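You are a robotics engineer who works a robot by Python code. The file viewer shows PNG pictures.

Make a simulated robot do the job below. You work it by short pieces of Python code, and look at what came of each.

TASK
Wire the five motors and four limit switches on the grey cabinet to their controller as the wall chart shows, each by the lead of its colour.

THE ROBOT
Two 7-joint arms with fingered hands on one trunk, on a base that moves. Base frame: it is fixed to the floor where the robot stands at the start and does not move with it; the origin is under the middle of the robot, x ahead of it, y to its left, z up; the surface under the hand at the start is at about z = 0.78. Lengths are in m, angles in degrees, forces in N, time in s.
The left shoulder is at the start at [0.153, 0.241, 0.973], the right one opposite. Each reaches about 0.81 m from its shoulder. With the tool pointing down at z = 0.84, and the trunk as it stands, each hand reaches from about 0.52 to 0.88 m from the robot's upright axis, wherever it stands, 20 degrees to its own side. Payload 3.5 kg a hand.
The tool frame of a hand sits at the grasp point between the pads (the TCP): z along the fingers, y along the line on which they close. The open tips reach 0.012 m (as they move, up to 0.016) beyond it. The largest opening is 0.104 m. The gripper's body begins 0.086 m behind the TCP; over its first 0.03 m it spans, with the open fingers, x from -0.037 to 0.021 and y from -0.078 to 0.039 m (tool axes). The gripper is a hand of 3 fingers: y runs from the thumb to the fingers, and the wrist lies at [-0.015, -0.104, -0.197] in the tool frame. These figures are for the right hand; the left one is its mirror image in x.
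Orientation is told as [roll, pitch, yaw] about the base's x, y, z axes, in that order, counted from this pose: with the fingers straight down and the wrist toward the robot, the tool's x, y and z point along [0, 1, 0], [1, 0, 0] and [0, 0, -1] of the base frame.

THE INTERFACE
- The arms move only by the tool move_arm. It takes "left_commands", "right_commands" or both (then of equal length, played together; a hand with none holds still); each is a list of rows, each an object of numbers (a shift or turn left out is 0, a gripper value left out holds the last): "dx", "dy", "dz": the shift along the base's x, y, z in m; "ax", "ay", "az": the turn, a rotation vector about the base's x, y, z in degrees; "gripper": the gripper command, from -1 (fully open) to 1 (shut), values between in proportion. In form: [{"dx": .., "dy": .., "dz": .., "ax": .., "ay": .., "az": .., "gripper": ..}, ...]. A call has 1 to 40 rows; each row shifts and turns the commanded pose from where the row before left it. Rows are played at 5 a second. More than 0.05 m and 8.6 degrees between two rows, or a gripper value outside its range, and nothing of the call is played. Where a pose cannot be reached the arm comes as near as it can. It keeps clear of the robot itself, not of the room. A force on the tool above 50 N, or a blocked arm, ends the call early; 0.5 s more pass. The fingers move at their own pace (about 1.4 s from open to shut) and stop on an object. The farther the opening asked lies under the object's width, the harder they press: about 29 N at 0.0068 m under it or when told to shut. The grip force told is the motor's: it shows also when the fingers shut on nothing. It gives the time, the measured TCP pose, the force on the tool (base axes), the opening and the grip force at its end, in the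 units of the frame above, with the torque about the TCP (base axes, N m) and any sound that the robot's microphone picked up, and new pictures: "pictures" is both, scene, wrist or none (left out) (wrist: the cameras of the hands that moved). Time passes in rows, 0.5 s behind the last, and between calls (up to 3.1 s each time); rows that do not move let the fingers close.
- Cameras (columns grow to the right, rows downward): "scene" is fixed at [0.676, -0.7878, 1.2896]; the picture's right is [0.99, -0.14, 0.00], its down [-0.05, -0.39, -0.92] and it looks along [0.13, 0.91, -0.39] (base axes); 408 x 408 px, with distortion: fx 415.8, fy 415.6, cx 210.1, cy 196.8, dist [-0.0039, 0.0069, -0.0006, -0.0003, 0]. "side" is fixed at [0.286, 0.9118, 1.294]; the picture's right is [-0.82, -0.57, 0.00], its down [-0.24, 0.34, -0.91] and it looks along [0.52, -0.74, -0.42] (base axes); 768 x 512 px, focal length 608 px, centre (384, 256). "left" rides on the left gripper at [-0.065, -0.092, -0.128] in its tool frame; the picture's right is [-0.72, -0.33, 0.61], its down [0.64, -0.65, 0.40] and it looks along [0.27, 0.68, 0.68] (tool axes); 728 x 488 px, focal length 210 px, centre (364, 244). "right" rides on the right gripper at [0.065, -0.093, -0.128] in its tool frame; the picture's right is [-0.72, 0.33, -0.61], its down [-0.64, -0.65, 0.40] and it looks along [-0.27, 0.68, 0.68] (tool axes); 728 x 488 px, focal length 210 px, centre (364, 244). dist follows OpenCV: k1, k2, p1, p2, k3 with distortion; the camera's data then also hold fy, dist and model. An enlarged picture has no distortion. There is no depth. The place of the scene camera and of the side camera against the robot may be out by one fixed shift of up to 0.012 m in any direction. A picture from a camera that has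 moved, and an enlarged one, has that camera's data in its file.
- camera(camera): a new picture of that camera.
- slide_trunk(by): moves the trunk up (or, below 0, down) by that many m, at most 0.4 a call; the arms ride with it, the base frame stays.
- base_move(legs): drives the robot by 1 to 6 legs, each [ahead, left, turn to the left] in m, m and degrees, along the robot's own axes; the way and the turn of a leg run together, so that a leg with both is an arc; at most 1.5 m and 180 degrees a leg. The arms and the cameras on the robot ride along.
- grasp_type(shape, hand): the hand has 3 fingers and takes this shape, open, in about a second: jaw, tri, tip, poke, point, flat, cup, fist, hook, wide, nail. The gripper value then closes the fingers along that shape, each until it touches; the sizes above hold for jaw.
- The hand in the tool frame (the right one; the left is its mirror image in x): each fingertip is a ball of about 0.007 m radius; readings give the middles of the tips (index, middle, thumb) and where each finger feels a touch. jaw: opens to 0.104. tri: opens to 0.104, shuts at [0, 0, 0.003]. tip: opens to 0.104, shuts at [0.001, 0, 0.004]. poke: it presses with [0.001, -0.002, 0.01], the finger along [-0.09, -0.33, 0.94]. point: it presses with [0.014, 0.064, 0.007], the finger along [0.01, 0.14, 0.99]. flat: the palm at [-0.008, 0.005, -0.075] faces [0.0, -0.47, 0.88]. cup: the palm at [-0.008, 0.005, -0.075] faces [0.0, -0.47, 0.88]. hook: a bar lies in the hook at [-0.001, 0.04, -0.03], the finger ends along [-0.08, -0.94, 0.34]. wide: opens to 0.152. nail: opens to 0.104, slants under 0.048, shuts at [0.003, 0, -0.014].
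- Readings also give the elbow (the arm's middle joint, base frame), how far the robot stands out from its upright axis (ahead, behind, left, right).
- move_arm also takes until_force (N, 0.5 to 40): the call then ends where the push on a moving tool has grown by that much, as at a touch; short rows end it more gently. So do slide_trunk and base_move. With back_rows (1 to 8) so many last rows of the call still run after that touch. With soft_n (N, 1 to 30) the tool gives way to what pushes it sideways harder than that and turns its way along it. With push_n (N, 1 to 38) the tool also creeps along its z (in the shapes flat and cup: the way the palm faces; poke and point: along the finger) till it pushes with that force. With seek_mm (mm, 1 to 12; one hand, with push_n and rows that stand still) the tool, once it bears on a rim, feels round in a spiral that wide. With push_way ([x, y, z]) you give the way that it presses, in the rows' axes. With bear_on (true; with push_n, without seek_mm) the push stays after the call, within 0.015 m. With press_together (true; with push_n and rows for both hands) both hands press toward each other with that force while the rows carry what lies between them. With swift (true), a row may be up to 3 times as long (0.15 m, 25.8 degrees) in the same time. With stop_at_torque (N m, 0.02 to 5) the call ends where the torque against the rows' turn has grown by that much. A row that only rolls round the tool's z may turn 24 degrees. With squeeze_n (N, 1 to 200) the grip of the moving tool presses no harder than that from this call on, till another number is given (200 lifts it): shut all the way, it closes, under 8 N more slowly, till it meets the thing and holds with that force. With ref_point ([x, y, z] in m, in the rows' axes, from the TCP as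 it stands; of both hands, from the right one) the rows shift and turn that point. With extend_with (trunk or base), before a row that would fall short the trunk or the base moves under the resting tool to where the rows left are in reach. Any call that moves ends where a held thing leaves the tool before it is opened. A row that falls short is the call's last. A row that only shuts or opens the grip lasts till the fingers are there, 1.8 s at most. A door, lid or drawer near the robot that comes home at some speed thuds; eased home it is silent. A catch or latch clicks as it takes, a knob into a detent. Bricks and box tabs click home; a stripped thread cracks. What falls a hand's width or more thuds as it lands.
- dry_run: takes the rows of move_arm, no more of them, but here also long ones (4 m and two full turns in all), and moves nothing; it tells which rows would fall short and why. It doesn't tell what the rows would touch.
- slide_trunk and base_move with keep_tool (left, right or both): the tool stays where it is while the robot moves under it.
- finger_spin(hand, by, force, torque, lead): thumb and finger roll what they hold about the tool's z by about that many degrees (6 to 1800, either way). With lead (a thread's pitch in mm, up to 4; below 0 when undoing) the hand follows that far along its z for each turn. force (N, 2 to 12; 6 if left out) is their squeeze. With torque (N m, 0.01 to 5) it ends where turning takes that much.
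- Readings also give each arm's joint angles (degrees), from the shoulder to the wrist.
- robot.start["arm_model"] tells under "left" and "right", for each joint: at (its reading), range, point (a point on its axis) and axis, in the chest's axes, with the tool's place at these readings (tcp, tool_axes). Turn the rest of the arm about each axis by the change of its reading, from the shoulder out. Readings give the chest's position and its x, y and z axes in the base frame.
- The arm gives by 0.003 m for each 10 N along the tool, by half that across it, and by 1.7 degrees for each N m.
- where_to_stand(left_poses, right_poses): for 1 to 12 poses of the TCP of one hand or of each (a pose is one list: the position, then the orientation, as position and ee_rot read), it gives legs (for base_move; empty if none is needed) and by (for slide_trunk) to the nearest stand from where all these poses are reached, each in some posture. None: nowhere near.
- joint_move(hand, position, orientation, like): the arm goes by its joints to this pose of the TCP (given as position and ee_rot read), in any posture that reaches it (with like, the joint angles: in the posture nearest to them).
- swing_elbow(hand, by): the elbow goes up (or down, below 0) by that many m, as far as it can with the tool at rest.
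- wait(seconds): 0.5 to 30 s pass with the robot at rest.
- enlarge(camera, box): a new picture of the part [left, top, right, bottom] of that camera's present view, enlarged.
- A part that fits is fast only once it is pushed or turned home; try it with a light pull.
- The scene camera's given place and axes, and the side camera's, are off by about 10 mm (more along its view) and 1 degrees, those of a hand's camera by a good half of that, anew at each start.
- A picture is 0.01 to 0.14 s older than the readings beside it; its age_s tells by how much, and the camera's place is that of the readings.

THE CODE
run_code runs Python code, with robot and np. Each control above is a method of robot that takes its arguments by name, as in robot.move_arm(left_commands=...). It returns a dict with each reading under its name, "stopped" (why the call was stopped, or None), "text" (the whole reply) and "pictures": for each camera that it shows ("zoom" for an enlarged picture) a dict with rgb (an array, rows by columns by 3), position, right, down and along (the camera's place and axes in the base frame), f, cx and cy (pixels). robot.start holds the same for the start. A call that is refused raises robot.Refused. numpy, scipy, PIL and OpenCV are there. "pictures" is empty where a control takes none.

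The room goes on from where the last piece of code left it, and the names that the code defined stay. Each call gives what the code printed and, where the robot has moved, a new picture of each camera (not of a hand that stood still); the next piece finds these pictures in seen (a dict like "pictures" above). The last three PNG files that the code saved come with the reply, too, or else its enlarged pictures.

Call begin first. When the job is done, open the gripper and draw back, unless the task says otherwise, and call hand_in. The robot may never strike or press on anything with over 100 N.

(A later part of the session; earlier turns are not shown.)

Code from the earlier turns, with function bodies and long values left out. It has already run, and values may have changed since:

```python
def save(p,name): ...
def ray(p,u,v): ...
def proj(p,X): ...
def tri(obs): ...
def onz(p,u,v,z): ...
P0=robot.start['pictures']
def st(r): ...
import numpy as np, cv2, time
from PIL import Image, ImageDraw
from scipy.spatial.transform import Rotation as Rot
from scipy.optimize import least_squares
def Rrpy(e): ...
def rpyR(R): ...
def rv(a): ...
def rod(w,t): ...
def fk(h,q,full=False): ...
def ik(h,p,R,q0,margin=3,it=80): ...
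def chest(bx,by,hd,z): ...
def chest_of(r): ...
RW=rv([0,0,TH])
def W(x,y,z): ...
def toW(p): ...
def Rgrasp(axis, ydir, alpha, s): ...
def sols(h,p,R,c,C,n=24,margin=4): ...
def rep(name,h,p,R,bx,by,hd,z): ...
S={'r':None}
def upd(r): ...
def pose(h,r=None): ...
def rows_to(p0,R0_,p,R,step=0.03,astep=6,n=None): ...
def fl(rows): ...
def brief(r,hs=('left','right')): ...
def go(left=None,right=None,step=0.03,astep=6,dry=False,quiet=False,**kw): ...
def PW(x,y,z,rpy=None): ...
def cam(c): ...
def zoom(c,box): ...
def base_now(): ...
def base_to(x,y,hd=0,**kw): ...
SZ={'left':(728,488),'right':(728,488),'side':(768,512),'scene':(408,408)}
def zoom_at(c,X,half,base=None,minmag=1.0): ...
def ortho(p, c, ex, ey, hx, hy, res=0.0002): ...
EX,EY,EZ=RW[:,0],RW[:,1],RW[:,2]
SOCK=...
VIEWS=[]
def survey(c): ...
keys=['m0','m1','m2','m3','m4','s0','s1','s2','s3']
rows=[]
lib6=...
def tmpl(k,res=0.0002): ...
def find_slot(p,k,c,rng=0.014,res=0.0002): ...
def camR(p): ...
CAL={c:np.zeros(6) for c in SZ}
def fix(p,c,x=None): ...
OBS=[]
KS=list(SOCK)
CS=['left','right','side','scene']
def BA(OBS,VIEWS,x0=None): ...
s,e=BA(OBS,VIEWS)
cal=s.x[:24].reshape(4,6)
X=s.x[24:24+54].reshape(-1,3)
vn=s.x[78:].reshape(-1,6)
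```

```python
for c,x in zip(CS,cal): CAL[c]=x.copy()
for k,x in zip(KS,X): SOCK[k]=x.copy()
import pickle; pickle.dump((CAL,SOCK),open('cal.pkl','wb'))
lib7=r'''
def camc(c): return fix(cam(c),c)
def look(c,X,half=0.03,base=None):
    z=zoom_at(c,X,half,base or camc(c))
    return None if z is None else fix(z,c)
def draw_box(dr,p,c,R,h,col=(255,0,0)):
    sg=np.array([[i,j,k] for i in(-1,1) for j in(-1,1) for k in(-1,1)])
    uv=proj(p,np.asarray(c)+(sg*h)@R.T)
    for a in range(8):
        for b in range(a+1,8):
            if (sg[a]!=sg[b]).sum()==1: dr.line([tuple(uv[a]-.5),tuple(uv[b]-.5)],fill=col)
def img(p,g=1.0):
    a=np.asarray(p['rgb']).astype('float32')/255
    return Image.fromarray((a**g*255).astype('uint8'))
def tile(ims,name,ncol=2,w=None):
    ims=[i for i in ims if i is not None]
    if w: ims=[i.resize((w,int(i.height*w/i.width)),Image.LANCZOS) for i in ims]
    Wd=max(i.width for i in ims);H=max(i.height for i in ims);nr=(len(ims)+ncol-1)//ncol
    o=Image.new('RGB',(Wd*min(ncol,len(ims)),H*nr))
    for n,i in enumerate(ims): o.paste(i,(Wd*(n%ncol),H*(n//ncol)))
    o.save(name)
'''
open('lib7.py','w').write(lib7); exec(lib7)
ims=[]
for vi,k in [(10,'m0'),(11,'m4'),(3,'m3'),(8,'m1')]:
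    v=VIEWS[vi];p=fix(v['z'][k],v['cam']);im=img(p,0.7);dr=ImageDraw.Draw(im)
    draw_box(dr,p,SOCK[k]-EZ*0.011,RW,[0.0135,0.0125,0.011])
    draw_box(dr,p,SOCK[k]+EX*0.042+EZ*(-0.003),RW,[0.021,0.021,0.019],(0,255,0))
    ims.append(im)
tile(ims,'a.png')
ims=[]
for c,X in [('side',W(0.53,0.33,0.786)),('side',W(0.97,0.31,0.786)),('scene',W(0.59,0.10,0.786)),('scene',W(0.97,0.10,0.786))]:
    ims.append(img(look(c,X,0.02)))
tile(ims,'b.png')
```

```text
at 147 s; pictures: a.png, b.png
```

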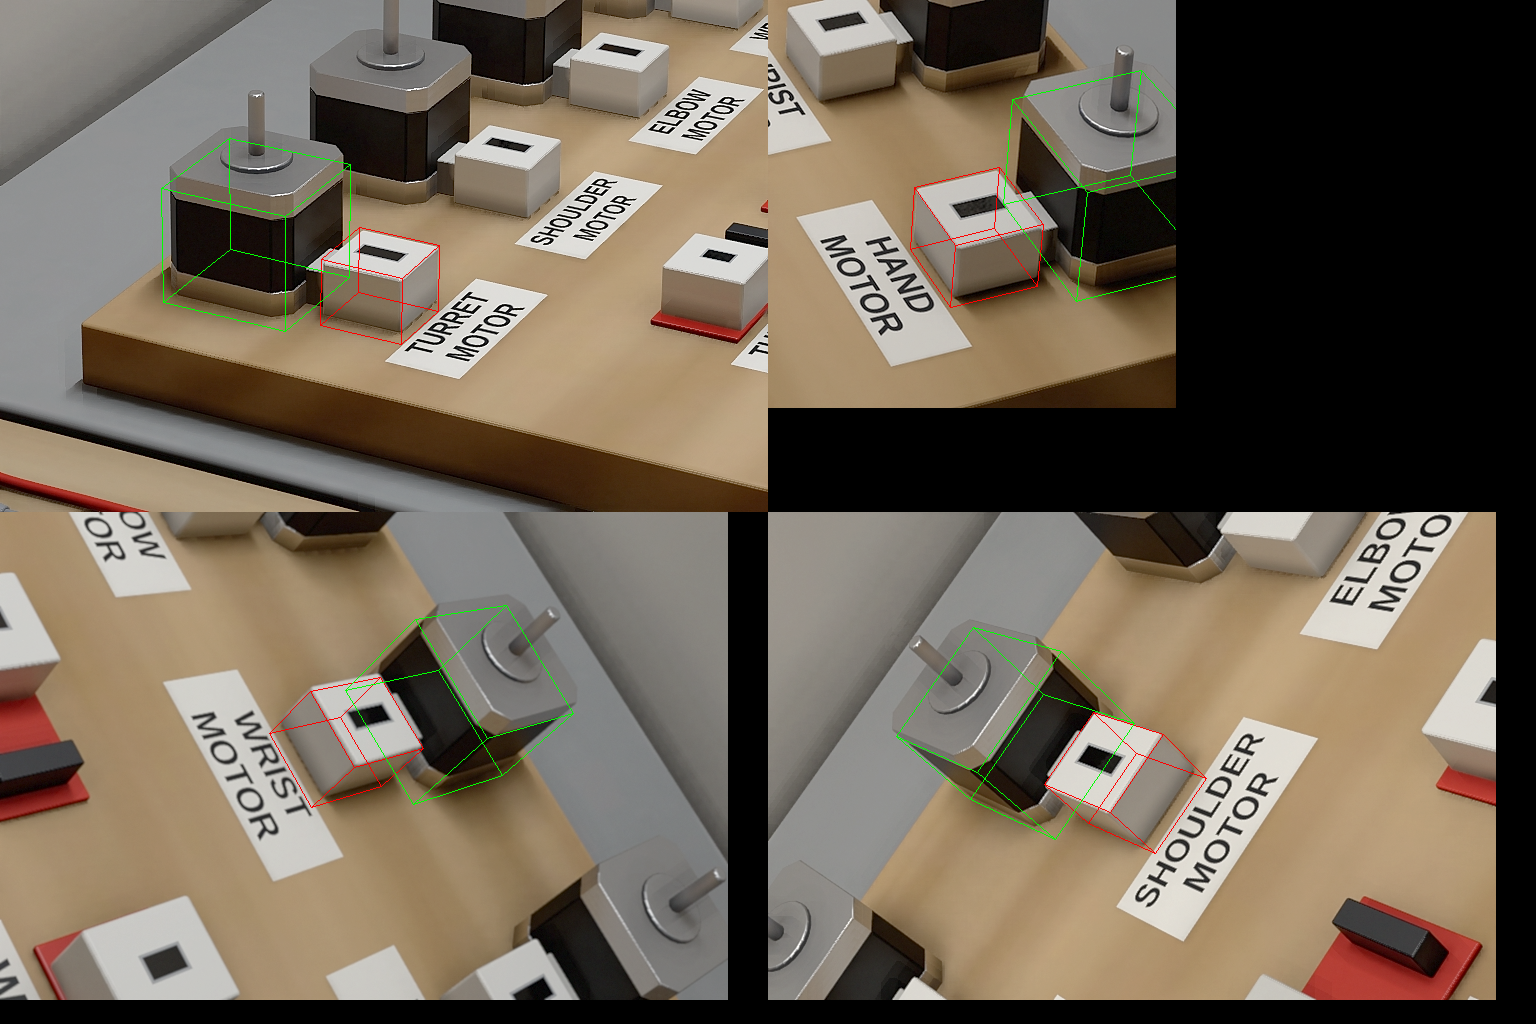

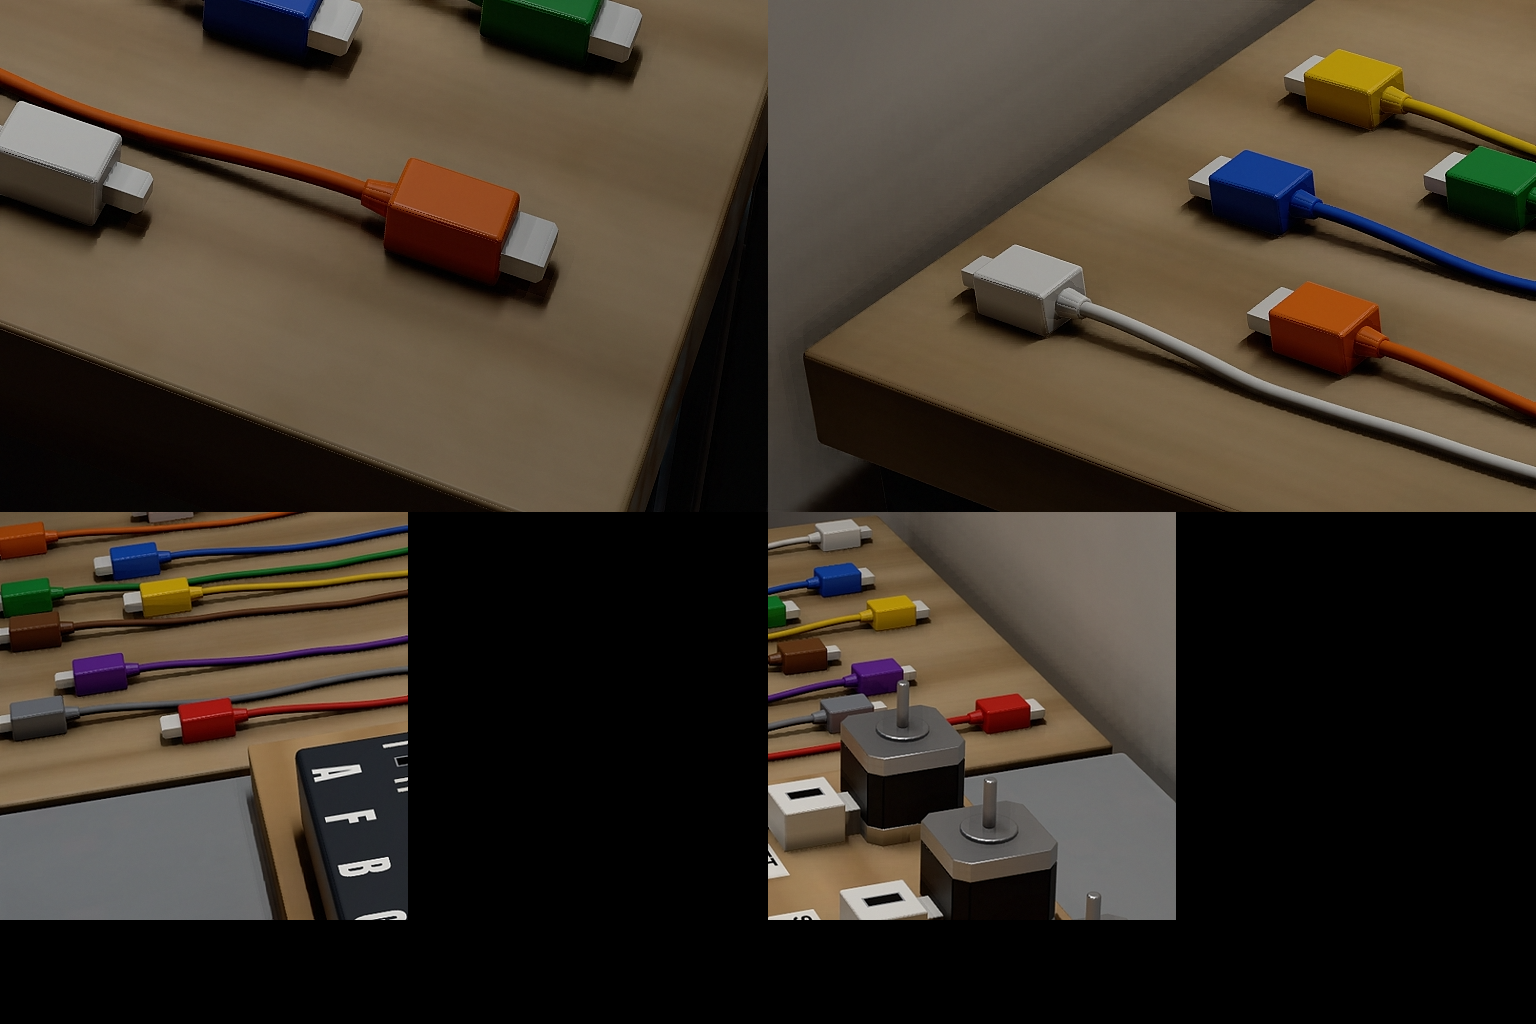

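```python
zo=look('side',W(0.53,0.33,0.786),0.02); zr=look('scene',W(0.59,0.10,0.786),0.02); zf=look('scene',W(0.97,0.10,0.786),0.02)
zr2=look('side',W(0.57,0.12,0.786),0.02)
tile([img(zo,0.7).crop((340,130,580,310)).resize((960,720),Image.BICUBIC),img(zr,0.7).crop((0,110,260,260)).resize((1040,600),Image.BICUBIC)],'a.png',1)
save(zr2,'b.png')
```

```text
at 151 s; pictures: a.png, b.png
```

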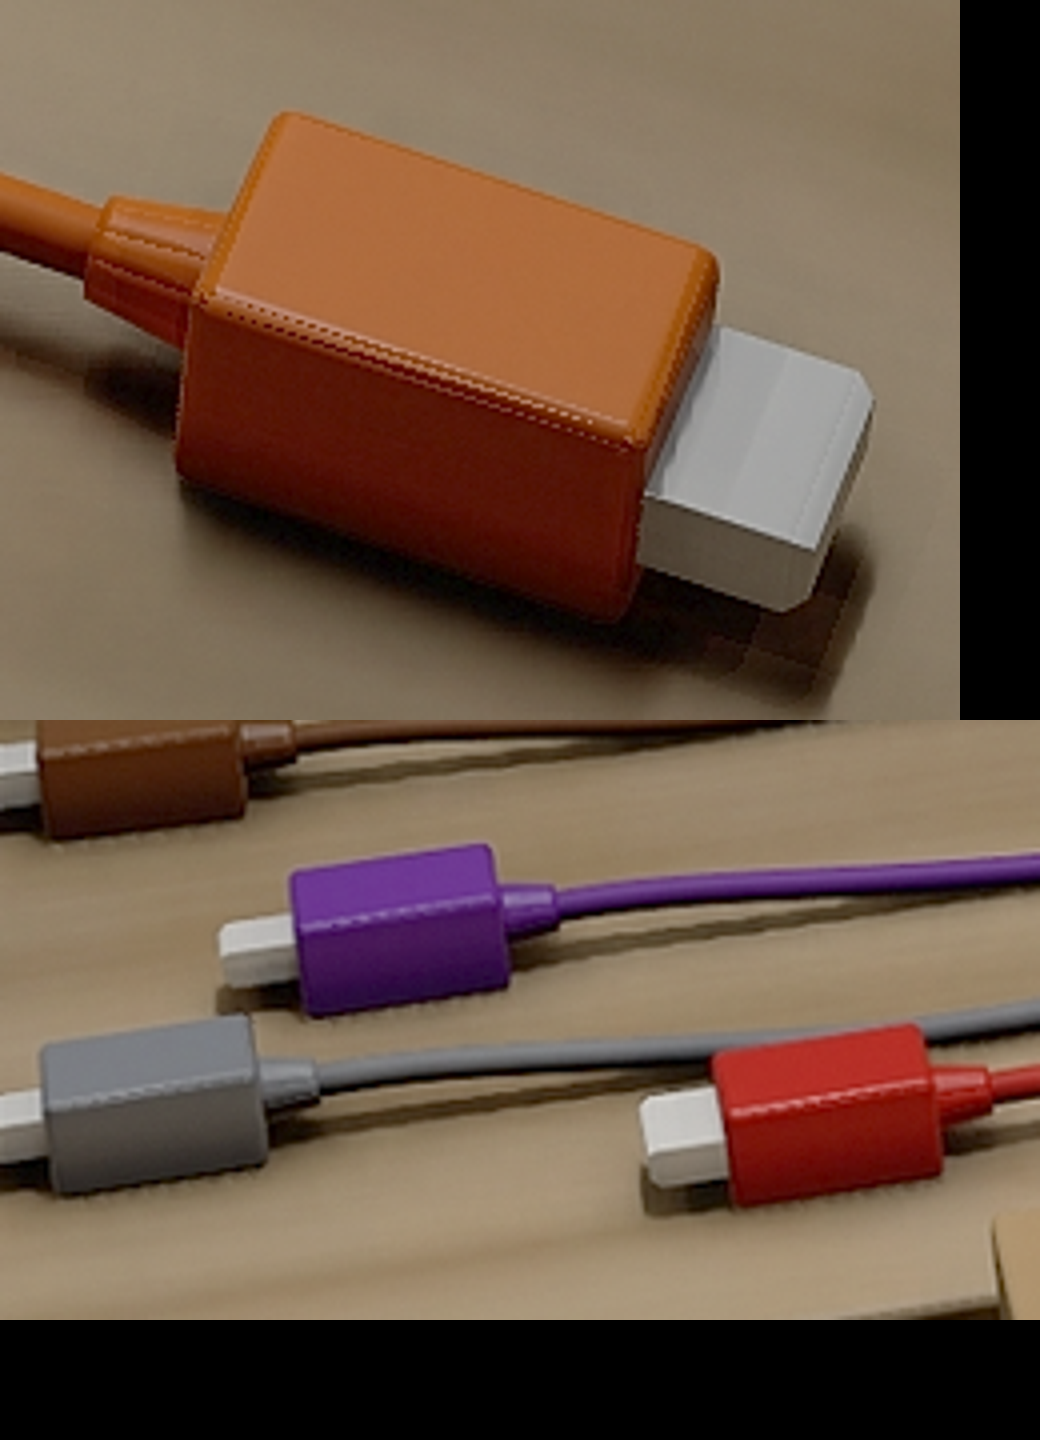

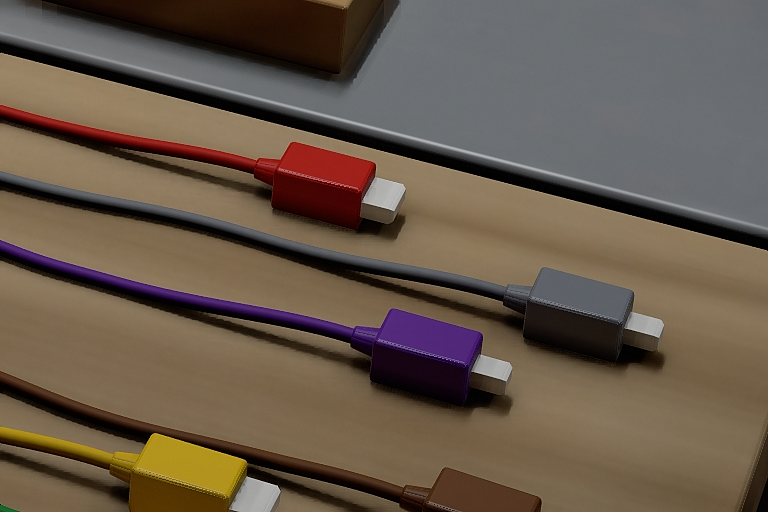

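```python
def c1(u,v): return (340+u/4,130+v/4)
def c2(u,v): return (u/4,110+(v-720)/4)
# signs in room axes (x,y,z)
ob=[(0,zo,(1,-1,1),c1(283,106)),(0,zo,(-1,-1,1),c1(724,250)),(0,zo,(-1,1,1),c1(640,446)),(0,zo,(1,1,1),c1(196,292)),(0,zo,(1,1,-1),c1(173,474)),(0,zo,(-1,1,-1),c1(622,627)),
(1,zr2,(1,-1,1),(290,141)),(1,zr2,(-1,-1,1),(376,162)),(1,zr2,(-1,1,1),(361,192)),(1,zr2,(1,1,1),(274,170)),(1,zr2,(1,1,-1),(272,209)),(1,zr2,(-1,1,-1),(359,231)),
(1,zr,(-1,1,1),c2(711,1053)),(1,zr,(1,1,1),c2(920,1020)),(1,zr,(1,-1,1),c2(940,1080)),(1,zr,(-1,-1,1),c2(729,1112)),(1,zr,(-1,-1,-1),c2(735,1209)),(1,zr,(1,-1,-1),c2(945,1175))]
def f(x):
    h=x[:3]/2;o=[]
    for i,p,sg,uv in ob:
        c=W(x[4+3*i],x[5+3*i],x[3]); o.append(proj(p,c+RW@rv([0,0,x[6+3*i]])@(h*sg))-uv)
    return np.ravel(o)
s=least_squares(f,[0.026,0.018,0.014,0.787,0.52,0.32,0,0.59,0.11,0]);print(s.x,np.round(s.fun,1))
c=W(s.x[4],s.x[5],s.x[3]);Rr=RW@rv([0,0,s.x[6]])
for uv,dz in [(c1(645,490),.0025),(c1(818,549),.0025),(c1(795,541),.0025),(c1(855,368),.0025),(c1(875,400),.0015),(c1(780,611),-.0025),(c1(95,245),0)]:
    print((onz(zo,*uv,c[2]+dz)-c)@Rr)
```

```text
[ 0.0216  0.0143  0.0113  0.786   0.5214  0.3132 -0.0298  0.5914  0.0966  1.9647] [-0.3 -0.8  0.1  0.3  1.  -0.2 -0.4  0.1  0.2  0.1 -0.6  0.4 -0.2  0.4 -0.1  0.2  0.7 -0.5  0.7  0.2 -1.2 -0.3 -1.7 -0.7 -0.3  0.4 -1.1 -0.  -1.5
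  0.1 -0.8  0.9  0.7  0.2 -0.  -0.3]
[-0.011   0.0066  0.0025]
[-0.0192  0.0065  0.0025]
[-0.0181  0.0065  0.0025]
[-0.0178 -0.0058  0.0025]
[-0.019  -0.0053  0.0015]
[-0.0178  0.0059 -0.0025]
[0.0173 0.0002 0.    ]
at 151 s; pictures: none, as the robot has not moved
```

```python
lib8=r'''
HB=np.array([0.0109,0.0072,0.0057])
WIDE={'red','orange','yellow','green','blue'}
def tipbox(col): return np.array([0.0149,0,0]),np.array([0.004,0.0062 if col in WIDE else 0.0037,0.0025])
def _hit(o,P,c,h):
    d=o-P; t1=(c-h-P)/np.where(np.abs(d)<1e-12,1e-12,d); t2=(c+h-P)/np.where(np.abs(d)<1e-12,1e-12,d)
    tn=np.minimum(t1,t2).max(1); tf=np.maximum(t1,t2).min(1); return (tf>tn)&(tf>0)
def edges(col,o,balls=()):
    # o: camera position in the plug frame. returns points, tangents, weights, edge id
    tc,th=tipbox(col); P=[];T=[];Wt=[];ID=[];n=0
    for bi,(c,h) in enumerate(((np.zeros(3),HB),(tc,th))):
        for ax in range(3):
            i,j=[k for k in range(3) if k!=ax]
            for si in(-1,1):
                for sj in(-1,1):
                    vi=si*(o[i]-c[i])>h[i]; vj=sj*(o[j]-c[j])>h[j]
                    if not(vi or vj): continue
                    L=h[ax]-0.0009; s=np.linspace(-L,L,max(3,int(2*L/0.0008)))
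                    p=np.tile(c,(len(s),1)); p[:,ax]+=s; p[:,i]+=si*h[i]; p[:,j]+=sj*h[j]
                    if bi==1 and i==0 and si==1: p[:,j]-=sj*0.0005; p[:,0]-=0.0002
                    t=np.zeros_like(p);t[:,ax]=1; n+=1
                    P.append(p);T.append(t);Wt.append(np.full(len(s),(0.35 if vi and vj else 1.0) if bi==0 else (0.7 if vi and vj else 1.2)));ID.append(np.full(len(s),n))
    P=np.vstack(P);T=np.vstack(T);Wt=np.concatenate(Wt);ID=np.concatenate(ID)
    ok=~(_hit(o,P,np.zeros(3),HB-0.00015)|_hit(o,P,tc,th-0.0008)|_hit(o,P,np.array([-0.014,0,0]),np.array([0.003,0.002,0.002])))
    for b,rad in balls:
        d=o-P; d/=np.linalg.norm(d,axis=1)[:,None]; t=np.maximum(((b-P)*d).sum(1),0)
        ok&=np.linalg.norm(P+t[:,None]*d-b,axis=1)>rad
    return P[ok],T[ok],Wt[ok],ID[ok]
def _grad(p,sig):
    key=('g',round(sig,1))
    if key not in p:
        a=np.log(np.asarray(p['rgb']).astype('float32')+18); a=cv2.GaussianBlur(a,(0,0),max(sig,0.7))
        gx=cv2.Sobel(a,cv2.CV_32F,1,0)/8*max(sig,1.0)*2.5; gy=cv2.Sobel(a,cv2.CV_32F,0,1)/8*max(sig,1.0)*2.5
        p[key]=np.dstack([(gx*gx).mean(2),(gx*gy).mean(2),(gy*gy).mean(2)]).astype('float32')
    return p[key]
def _score(p,c,R,E,sigm):
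    P,T,Wt,_=E
    if len(P)==0: return np.zeros(len(c))
    X=c[:,None]+np.einsum('nij,mj->nmi',R,P); X2=X+np.einsum('nij,mj->nmi',R,T)*0.001
    uv=proj(p,X); t=proj(p,X2)-uv; ln=np.linalg.norm(t,axis=2); t/=ln[...,None]+1e-9
    sc=p['f']/((c[0]-p['position'])@p['along'])
    G=cv2.remap(_grad(p,sigm*sc),(uv[...,0]-.5).astype('float32'),(uv[...,1]-.5).astype('float32'),cv2.INTER_LINEAR)
    nx,ny=-t[...,1],t[...,0]
    gn=np.sqrt(np.maximum(G[...,0]*nx*nx+2*G[...,1]*nx*ny+G[...,2]*ny*ny,0)); gt=np.sqrt(np.maximum(G[...,0]*ny*ny-2*G[...,1]*nx*ny+G[...,2]*nx*nx,0))
    v=np.maximum(gn-1.5*gt,0); v=v/(v+0.2)
    return (v*Wt*np.minimum(ln/(sc*0.001),1)).sum(1)
def fitplug(col,views,c0,Rp0,sd,balls=(),N=500,starts=3,prior=0.5,seed=0):
    # sd: 6 sigmas in the plug frame (m, deg)
    sd=np.array(sd,float)+1e-9; rs=np.random.RandomState(seed); best=[]
    sc0=[p['f']/((c0-p['position'])@p['along']) for p in views]
    def mk(x): return c0+x[:,:3]@Rp0.T, Rp0@Rot.from_rotvec(np.radians(x[:,3:])).as_matrix()
    def ev(x,sig,mu):
        c,R=mk(x); cm,Rm=mk(mu[None]); tot=0
        for p in views:
            bl=[((b-cm[0])@Rm[0],r) for b,r in balls]
            tot=tot+_score(p,c,R,edges(col,(p['position']-cm[0])@Rm[0],bl),sig)
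        return tot-prior*((x/sd)**2).sum(1)
    for st in range(starts):
        mu=np.zeros(6); C=np.diag(sd**2)
        for it,sig in enumerate([0.0007]*4+[0.0004]*4+[0.0002]*8):
            n=N*3 if it==0 else N
            x=rs.multivariate_normal(mu,C,n); s=ev(x,sig,mu); e=x[np.argsort(-s)[:N//14]]
            m2=e.mean(0); C=0.8*((e-mu).T@(e-mu)/len(e) if it>2 else np.cov(e.T))+0.2*C; mu=m2
        best.append((ev(mu[None],0.0002,mu)[0],mu))
    best.sort(key=lambda b:-b[0]); c,R=mk(best[0][1][None])
    for p in views:
        for k in [k for k in p if isinstance(k,tuple)]: del p[k]
    return c[0],R[0],best
def overlay(col,p,c,R,half=0.026,size=380,g=0.7,balls=(),extra=None):
    sc=p['f']/((c-p['position'])@p['along']); u,v=proj(p,c+R[:,0]*0.004); h=half*sc; k=size/(2*h)
    M=np.array([[k,0,-(u-h)*k+0.5*k-0.5],[0,k,-(v-h)*k+0.5*k-0.5]])
    im=Image.fromarray(cv2.warpAffine(np.asarray(img(p,g)),M,(size,size),flags=cv2.INTER_CUBIC)); dr=ImageDraw.Draw(im)
    P,T,Wt,ID=edges(col,(p['position']-c)@R,[((b-c)@R,r) for b,r in balls]); uv=(proj(p,c+P@R.T)-[u-h,v-h])*k-.5
    for a in uv: dr.rectangle([a[0]-.5,a[1]-.5,a[0]+.5,a[1]+.5],fill=(0,255,255) if col not in('blue','green') else (255,255,0))
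    if extra is not None:
        for poly in extra: dr.line([tuple(a) for a in (proj(p,poly)-[u-h,v-h])*k-.5],fill=(255,0,255))
    return im
def Rplug(a,w):
    a=np.asarray(a,float)/np.linalg.norm(a); w=np.asarray(w,float)-a*(a@w); w/=np.linalg.norm(w); return np.c_[a,w,np.cross(a,w)]
'''
open('lib8.py','w').write(lib8); exec(lib8)
sb=camc('side'); cb=camc('scene')
NEAR={}
ims=[]
t=time.time()
for n,uv in [('red',(509,353.5)),('grey',(551,374.5)),('purple',(525.5,381)),('brown',(535,409)),('yellow',(486.5,402.5)),('green',(529.5,427)),('blue',(484,426)),('orange',(515,462.5)),('white',(448.5,453))]:
    c0=onz(sb,*uv,0.786); vs=[look('side',c0,0.02,sb),look('scene',c0,0.02,cb)]
    c,R,b=fitplug(n,vs,c0,Rplug(-EX,-EY),[0.002,0.002,0.0002,0.3,0.3,4])
    NEAR[n]=(c,R); print(n,toW(c),np.round(np.degrees(np.arctan2(-R[:,0]@EY,-R[:,0]@EX)),1),[round(x[0],1) for x in b])
    ims+= [overlay(n,p,c,R,size=250) for p in vs]
print(time.time()-t)
tile(ims,'a.png',6)
```

```text
red [0.5913 0.0963 0.7859] 0.5 [np.float64(186.3), np.float64(186.2), np.float64(186.1)]
grey [0.5229 0.1217 0.786 ] 0.6 [np.float64(138.6), np.float64(137.8), np.float64(137.8)]
purple [0.5501 0.1544 0.7859] 0.6 [np.float64(159.4), np.float64(159.4), np.float64(159.3)]
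brown [0.5243 0.2073 0.786 ] -2.0 [np.float64(147.6), np.float64(147.5), np.float64(147.5)]
yellow [0.584  0.2243 0.7858] 0.3 [np.float64(177.4), np.float64(177.4), np.float64(177.3)]
green [0.5215 0.2458 0.786 ] 0.5 [np.float64(161.4), np.float64(161.3), np.float64(160.9)]
blue [0.5729 0.2699 0.7859] 0.1 [np.float64(169.8), np.float64(169.7), np.float64(169.7)]
orange [0.5214 0.3134 0.786 ] -0.0 [np.float64(163.7), np.float64(163.7), np.float64(163.7)]
white [0.5942 0.3339 0.7863] 0.9 [np.float64(149.7), np.float64(149.6), np.float64(149.6)]
75.50904774665833
at 174 s; pictures: a.png
```

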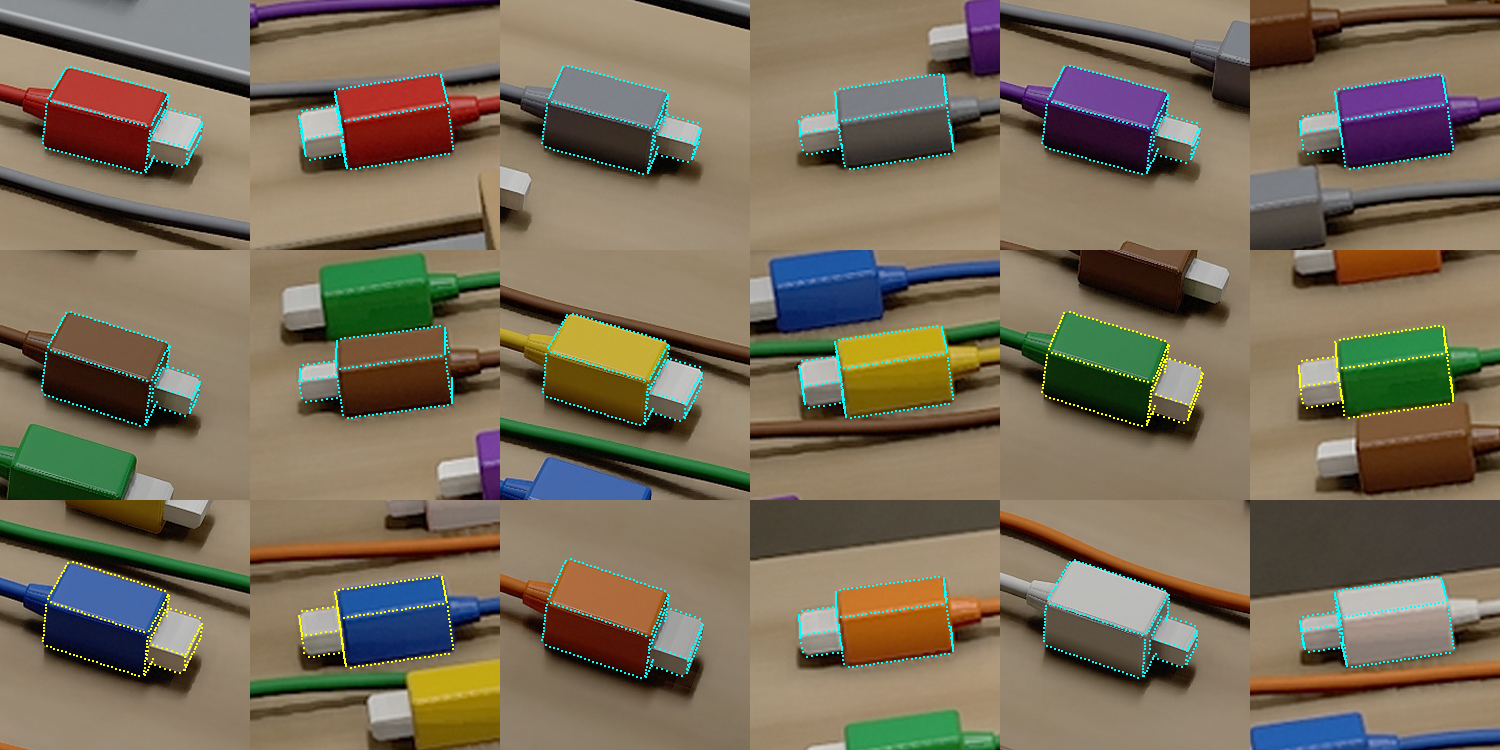

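```python
def rep(name,h,p,R,bx,by,hd,z,n=24):
    c,C=chest(bx,by,hd,z); Sx=sols(h,np.array(p),R,c,C,n)
    Sx=[s for s in Sx if s[1][2]>0.88]
    Sx.sort(key=lambda s:-s[2]); out=[]
    for s in Sx:
        if all(np.abs(s[0]-o[0]).max()>80 for o in out): out.append(s)
    print(name,h,(bx,by,hd,z),len(Sx),[(np.round(s[0]).astype(int).tolist(),np.round(s[1],2).tolist(),int(s[2])) for s in out[:3]])
al=50
for z in (1.1,):
  for bx,by in [(0.1,0.12),(0.1,0.0),(0.05,0.05)]:
    rep('pick','left',[0.523,0.12,0.787],Rgrasp([-1,0,0],[0,-1,0],al,-1),bx,by,0,z)
    rep('pick','left',[0.594,0.12,0.787],Rgrasp([-1,0,0],[0,-1,0],al,-1),bx,by,0,z)
  for rpy in ([-90,0,0],[-40,0,0],[-70,-30,0]):
    rep('hang'+str(rpy),'left',[0.65,0.05,1.3],Rrpy(rpy),0.1,0.0,0,z)
  rep('take','right',[0.65,0.05,0.93],Rgrasp([0,0,-1],[0,1,0],35,1),0.1,0,0,z)
  for by in (-0.2,-0.1,0.0):
    rep('mot','right',[0.849,-0.2,0.835],Rgrasp([0,0,-1],[0,1,0],35,1),0.15,by,0,z)
  for by in (-0.3,-0.4,-0.5):
    rep('ctl','left',[0.659,-0.2,0.85],Rgrasp([0,0,-1],[1,0,0],al,-1),0.12,by,0,z)
print(rpyR(Rgrasp([0,0,-1],[0,1,0],35,1)),rpyR(Rgrasp([0,0,-1],[1,0,0],al,-1)),rpyR(Rgrasp([-1,0,0],[0,-1,0],al,-1)))
```

```text
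pick left (0.1, 0.12, 0, 1.1) 5 [([99, 14, -118, 70, -24, 62, 129], [0.5, 0.41, 1.06], 29), ([65, 12, -56, 70, 99, -91, -29], [0.44, 0.4, 0.92], 24)]
pick left (0.1, 0.12, 0, 1.1) 8 [([85, 1, -85, 32, -52, 89, 128], [0.49, 0.34, 1.0], 24), ([87, 1, -94, 31, 137, -87, -54], [0.49, 0.34, 1.01], 24)]
pick left (0.1, 0.0, 0, 1.1) 8 [([87, 35, -95, 77, -46, 76, 133], [0.45, 0.39, 1.02], 38), ([76, 34, -78, 77, 122, -84, -42], [0.44, 0.39, 0.98], 31)]
pick left (0.1, 0.0, 0, 1.1) 8 [([83, 20, -82, 45, 125, -94, -55], [0.48, 0.32, 1.0], 21), ([98, 16, -126, 45, -16, 84, 112], [0.49, 0.3, 1.05], 21), ([70, 13, -41, 45, -90, 108, 130], [0.46, 0.29, 0.95], 6)]
pick left (0.05, 0.05, 0, 1.1) 7 [([88, 19, -95, 55, -43, 82, 129], [0.43, 0.36, 1.01], 32), ([77, 18, -72, 55, 116, -91, -45], [0.42, 0.36, 0.97], 24)]
pick left (0.05, 0.05, 0, 1.1) 0 []
hang[-90, 0, 0] left (0.1, 0.0, 0, 1.1) 18 [([95, 38, -39, 106, 77, -48, 104], [0.45, 0.41, 1.08], 37), ([-26, 132, 61, 106, -13, 3, -134], [0.35, 0.45, 1.26], 14), ([82, -9, 9, 106, -133, 95, -101], [0.49, 0.2, 1.01], 14)]
hang[-40, 0, 0] left (0.1, 0.0, 0, 1.1) 7 [([121, 19, -40, 76, 76, -98, 71], [0.47, 0.32, 1.2], 16), ([116, 11, -26, 76, -117, 107, -113], [0.49, 0.29, 1.19], 7)]
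hang[-70, -30, 0] left (0.1, 0.0, 0, 1.1) 19 [([93, 34, -33, 108, 67, -52, 75], [0.46, 0.4, 1.08], 35), ([115, 48, -65, 108, -107, 30, -93], [0.41, 0.45, 1.15], 35), ([-34, 130, 75, 108, 65, -10, 109], [0.36, 0.45, 1.23], 17)]
take right (0.1, 0, 0, 1.1) 8 [([78, 16, -60, 106, 50, -72, -25], [0.48, -0.3, 0.98], 38), ([85, 19, -67, 106, -127, 66, 160], [0.48, -0.31, 1.01], 11), ([128, 17, -117, 106, -118, 28, -168], [0.48, -0.3, 1.21], 4)]
mot right (0.15, -0.2, 0, 1.1) 12 [([94, 15, -91, 63, 89, -34, -57], [0.54, -0.49, 1.04], 38), ([73, 8, -49, 63, -121, 56, 114], [0.52, -0.46, 0.96], 30), ([62, -16, -3, 63, 23, -75, -89], [0.49, -0.36, 0.92], 7)]
mot right (0.15, -0.1, 0, 1.1) 10 [([85, 29, -75, 70, 87, -43, -69], [0.52, -0.46, 1.01], 51), ([96, 29, -95, 70, -77, 32, 109], [0.52, -0.46, 1.06], 51), ([60, -14, 14, 70, -160, 87, 77], [0.48, -0.27, 0.92], 4)]
mot right (0.15, 0.0, 0, 1.1) 11 [([77, 37, -60, 69, 92, -52, -84], [0.49, -0.4, 1.0], 60), ([92, 40, -88, 69, -68, 39, 92], [0.49, -0.41, 1.05], 59), ([60, 11, -3, 69, -131, 83, 84], [0.48, -0.3, 0.91], 32)]
ctl left (0.12, -0.3, 0, 1.1) 5 [([117, -6, -126, 90, 66, -99, 80], [0.51, -0.12, 1.15], 16), ([115, -5, -124, 90, -116, 101, -101], [0.52, -0.11, 1.14], 14)]
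ctl left (0.12, -0.4, 0, 1.1) 5 [([119, 11, -129, 106, -123, 98, -99], [0.51, -0.12, 1.16], 16), ([108, 18, -116, 106, 46, -109, 72], [0.51, -0.09, 1.11], 6)]
ctl left (0.12, -0.5, 0, 1.1) 3 [([92, 41, -98, 115, 24, -110, 53], [0.46, -0.08, 1.04], 4), ([91, 41, -96, 115, -157, 111, -128], [0.46, -0.08, 1.04], 4)]
[-35.   0.  90.] [50.  0.  0.] [-40.   0. -90.]
at 174 s; pictures: none, as the robot has not moved
```

```python
lib9=r'''
AL=50; AR=35
def RL_pick(a): return Rgrasp(a,np.cross(EZ,a),AL,-1)
RL_ins=Rgrasp(-EZ,EX,AL,-1)
RR_ins=Rgrasp(-EZ,EY,AR,1)
def jm(h,p,R,like):
    r=upd(robot.joint_move(hand=h,position=[float(x) for x in p],orientation=[float(x) for x in rpyR(R)],like=[float(x) for x in like])); brief(r,[h]); return r
def tips(h,r=None):
    r=r or S['r']; p,R=pose(h,r); return p+np.array(r[h+'_fingertips'])@R.T
def grip(h,g,**kw):
    r=upd(robot.move_arm(**{h+'_commands':[{'gripper':float(g)}]},**kw)); print(h,'tips',r[h+'_fingertips'],'gap',r[h+'_finger_gap'],'gf',r[h+'_grasp_force'],'F',r[h+'_contact_force'],{k:v for k,v in r.items() if 'touch' in k or 'feel' in k or 'sound' in k}); return r
def trunk_to(z,**kw):
    d=z-S['r']['chest position'][2]
    if abs(d)>0.01: r=upd(robot.slide_trunk(by=float(d),**kw)); print('chest',r['chest position'],r['stopped'])
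'''
open('lib9.py','w').write(lib9); exec(lib9)
print(rpyR(RW.T@RL_pick(-EX)))
for uv in [(465,437),(495,432),(410,485)]: print(toW(onz(P0['left'],*uv,0.75)))
for uv in [(52,160),(48,190)]: print(toW(onz(P0['scene'],*uv,0.75)))
trunk_to(1.10)
jm('right',W(0.62,-0.40,1.12),RR_ins,[85,29,-75,90,70,-55,-50])
base_to(0.10,0.0)
go(left=(W(0.55,0.12,0.98),RL_pick(-EX)),dry=True)
```

```text
[-40.   0. -90.]
[0.3807 0.4299 0.75  ]
[0.365  0.3838 0.75  ]
[0.3758 0.5627 0.75  ]
[0.3901 0.8867 0.75  ]
[0.3938 0.5425 0.75  ]
chest [0.2091, -0.1695, 1.0941] None
right W [ 0.6197 -0.4002  1.1215] rpyW [-34.9  -0.1  90.1] F [-0.1, -0.6, 0.0] gap 0.0988 gf 0.0 q [125.5, 61.5, -76.3, 109.7, 110.9, -67.3, -46.7] elbW [ 0.36 -0.69  1.15]
base [ 0.1043 -0.0056  0.4   ] None
every row is in reach
left fingertips at the last pose, as now bent (base frame): [[0.533, 0.141, 0.979], [0.562, 0.208, 1.011], [0.516, 0.258, 0.979]]
at 185 s; pictures: scene, right, left, side
```

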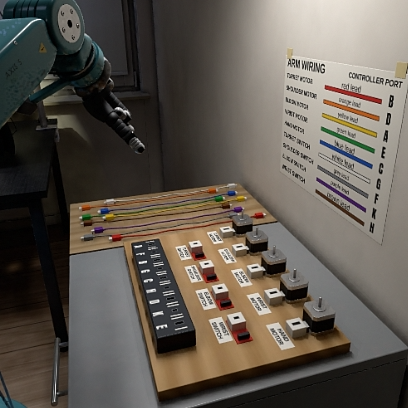

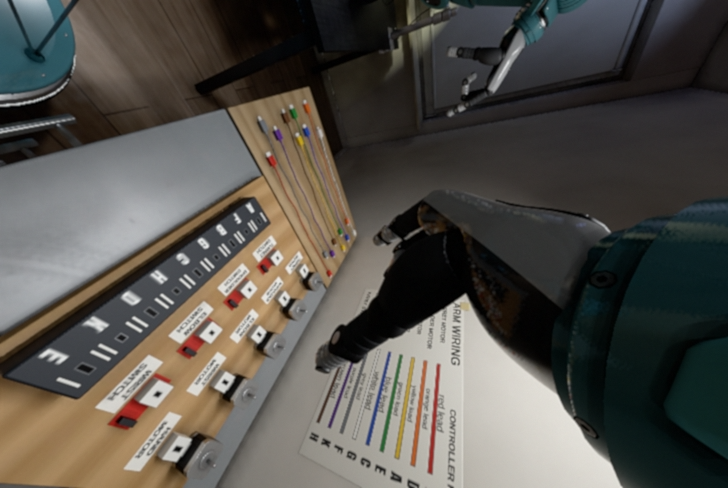

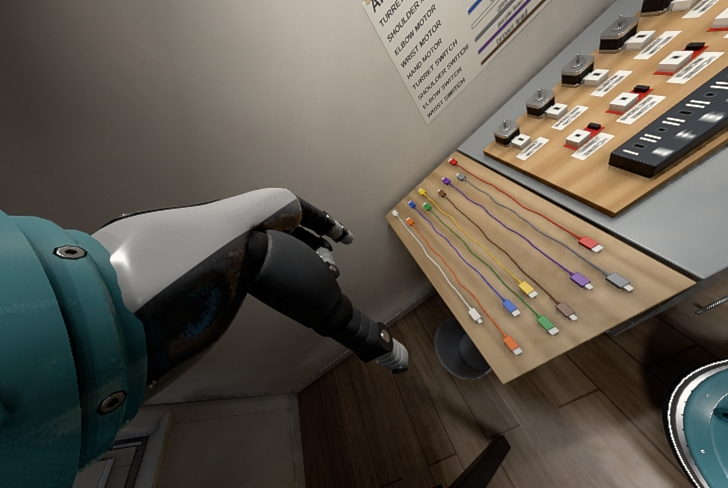

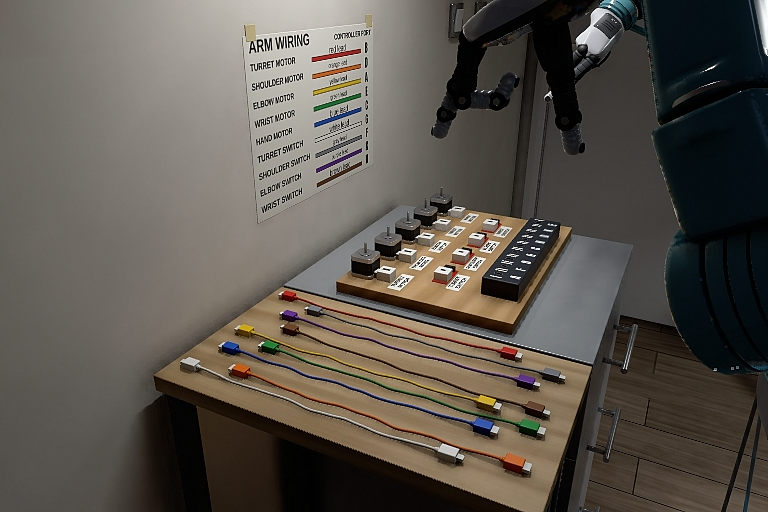

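```python
col='grey'
c,R=NEAR[col]; RLp=RL_pick(R[:,0]*[1,1,0])
go(left=(W(0.55,0.12,0.98),RLp))
grip('left',0.45)
go(left=(c+EZ*0.05+EX*0.01,RLp))
z=look('left',c,0.025)
c2,R2,b=fitplug(col,[z],c,R,[0.003,0.003,0.0002,0.3,0.3,2])
print(toW(c2-c),b[0])
tile([overlay(col,z,c2,R2,half=0.04,size=500),img(look('side',c+EZ*0.03,0.05),0.7)],'a.png')
print(toW(tips('left')))
```

```text
left W [0.5484 0.1214 0.9813] rpyW [-39.9   0.  -89.5] F [-0.9, 0.2, -0.7] gap 0.0974 gf 0.1 q [87.6, 31.3, -55.6, 80.5, 125.0, -102.7, -17.4] elbW [0.47 0.38 1.02]
left tips [[-0.0003, 0.0208, 0.0026], [0.0071, -0.0035, -0.047], [0.001, -0.0217, 0.0031]] gap 0.0302 gf 0.0 F [-0.1, -0.2, 0.4] {}
left W [0.533  0.1198 0.8336] rpyW [-40.1   0.  -89.5] F [-1.0, 0.1, -0.3] gap 0.0304 gf 0.0 q [71.5, 32.6, -60.6, 80.3, 114.5, -93.9, -32.0] elbW [0.44 0.38 0.96]
[ 0.0005  0.0008 -0.    ] (np.float64(35.966319592141545), array([-0.0005, -0.0008, -0.    , -0.0375, -0.0819,  4.7722]))
[[0.5307 0.0994 0.8303]
 [0.5686 0.1237 0.865 ]
 [0.5315 0.1415 0.8306]]
at 195 s; pictures: scene, left, side, a.png
```

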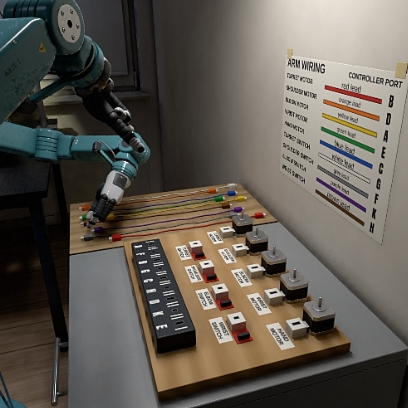

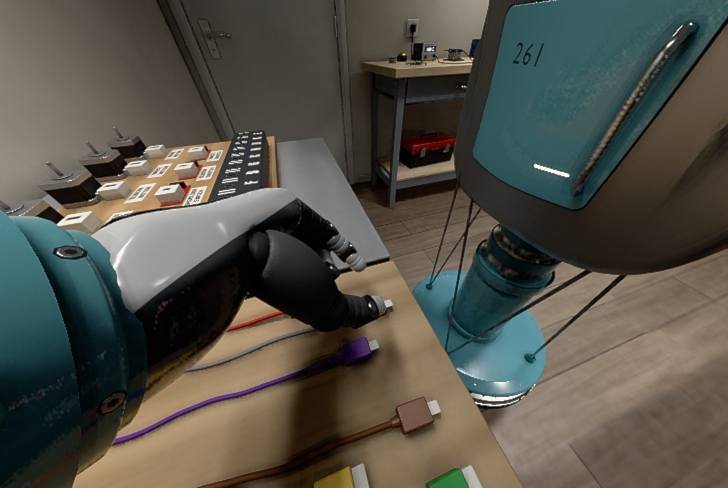

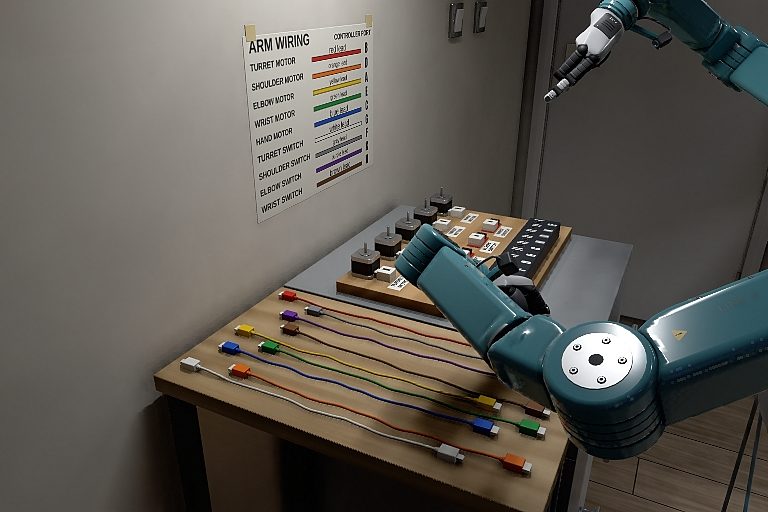

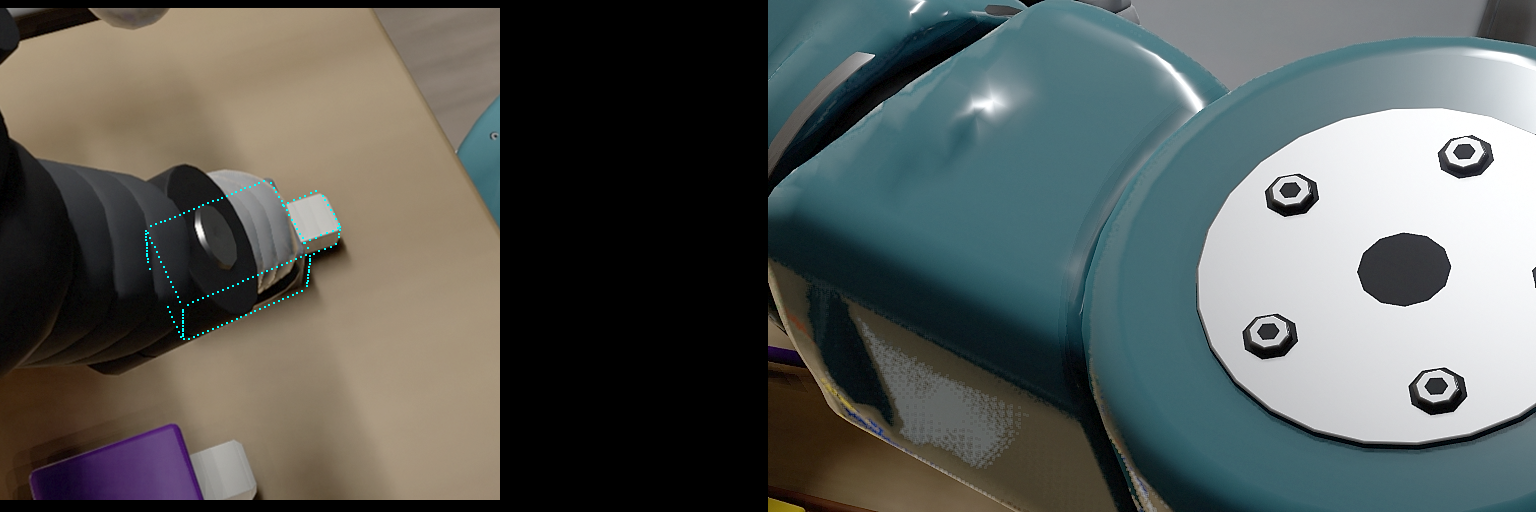

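```python
for n in ['purple','brown']:
    z=look('left',NEAR[n][0],0.025); c2,R2,b=fitplug(n,[z],*NEAR[n],[0.002,0.002,0.0002,0.3,0.3,2],starts=1); print(n,toW(c2-NEAR[n][0]),b[0][0])
PIN=np.array([0,0,0.003])
tgt=c-R[:,0]*0.002; tgt[2]=0.7885
go(left=(tgt-RLp@PIN+EZ*0.015,RLp))
go(left=(tgt-RLp@PIN,RLp),step=0.004,until_force=3)
print(toW(tips('left')))
tile([img(look('left',c,0.025),0.7),img(look('scene',c,0.03),0.7)],'a.png')
```

```text
purple [ 0.0005 -0.0008  0.    ] 72.52295978391477
brown [ 0.0005 -0.001  -0.    ] 72.80464548227332
left W [0.5273 0.1234 0.8063] rpyW [-40.1   0.  -89.4] F [0.3, -0.1, 0.0] gap 0.0304 gf 0.0 q [68.5, 32.9, -61.1, 79.9, 112.8, -92.4, -34.7] elbW [0.43 0.38 0.95]
left W [0.5272 0.1209 0.7938] rpyW [-40.    0.  -89.6] F [1.8, 0.7, 2.8] gap 0.0308 gf 0.0 q [67.4, 32.0, -61.5, 78.1, 111.6, -91.8, -36.5] elbW [0.43 0.38 0.94]
[[0.5249 0.1005 0.7905]
 [0.5628 0.1247 0.8252]
 [0.5258 0.1426 0.7908]]
at 196 s; pictures: scene, left, side, a.png
```

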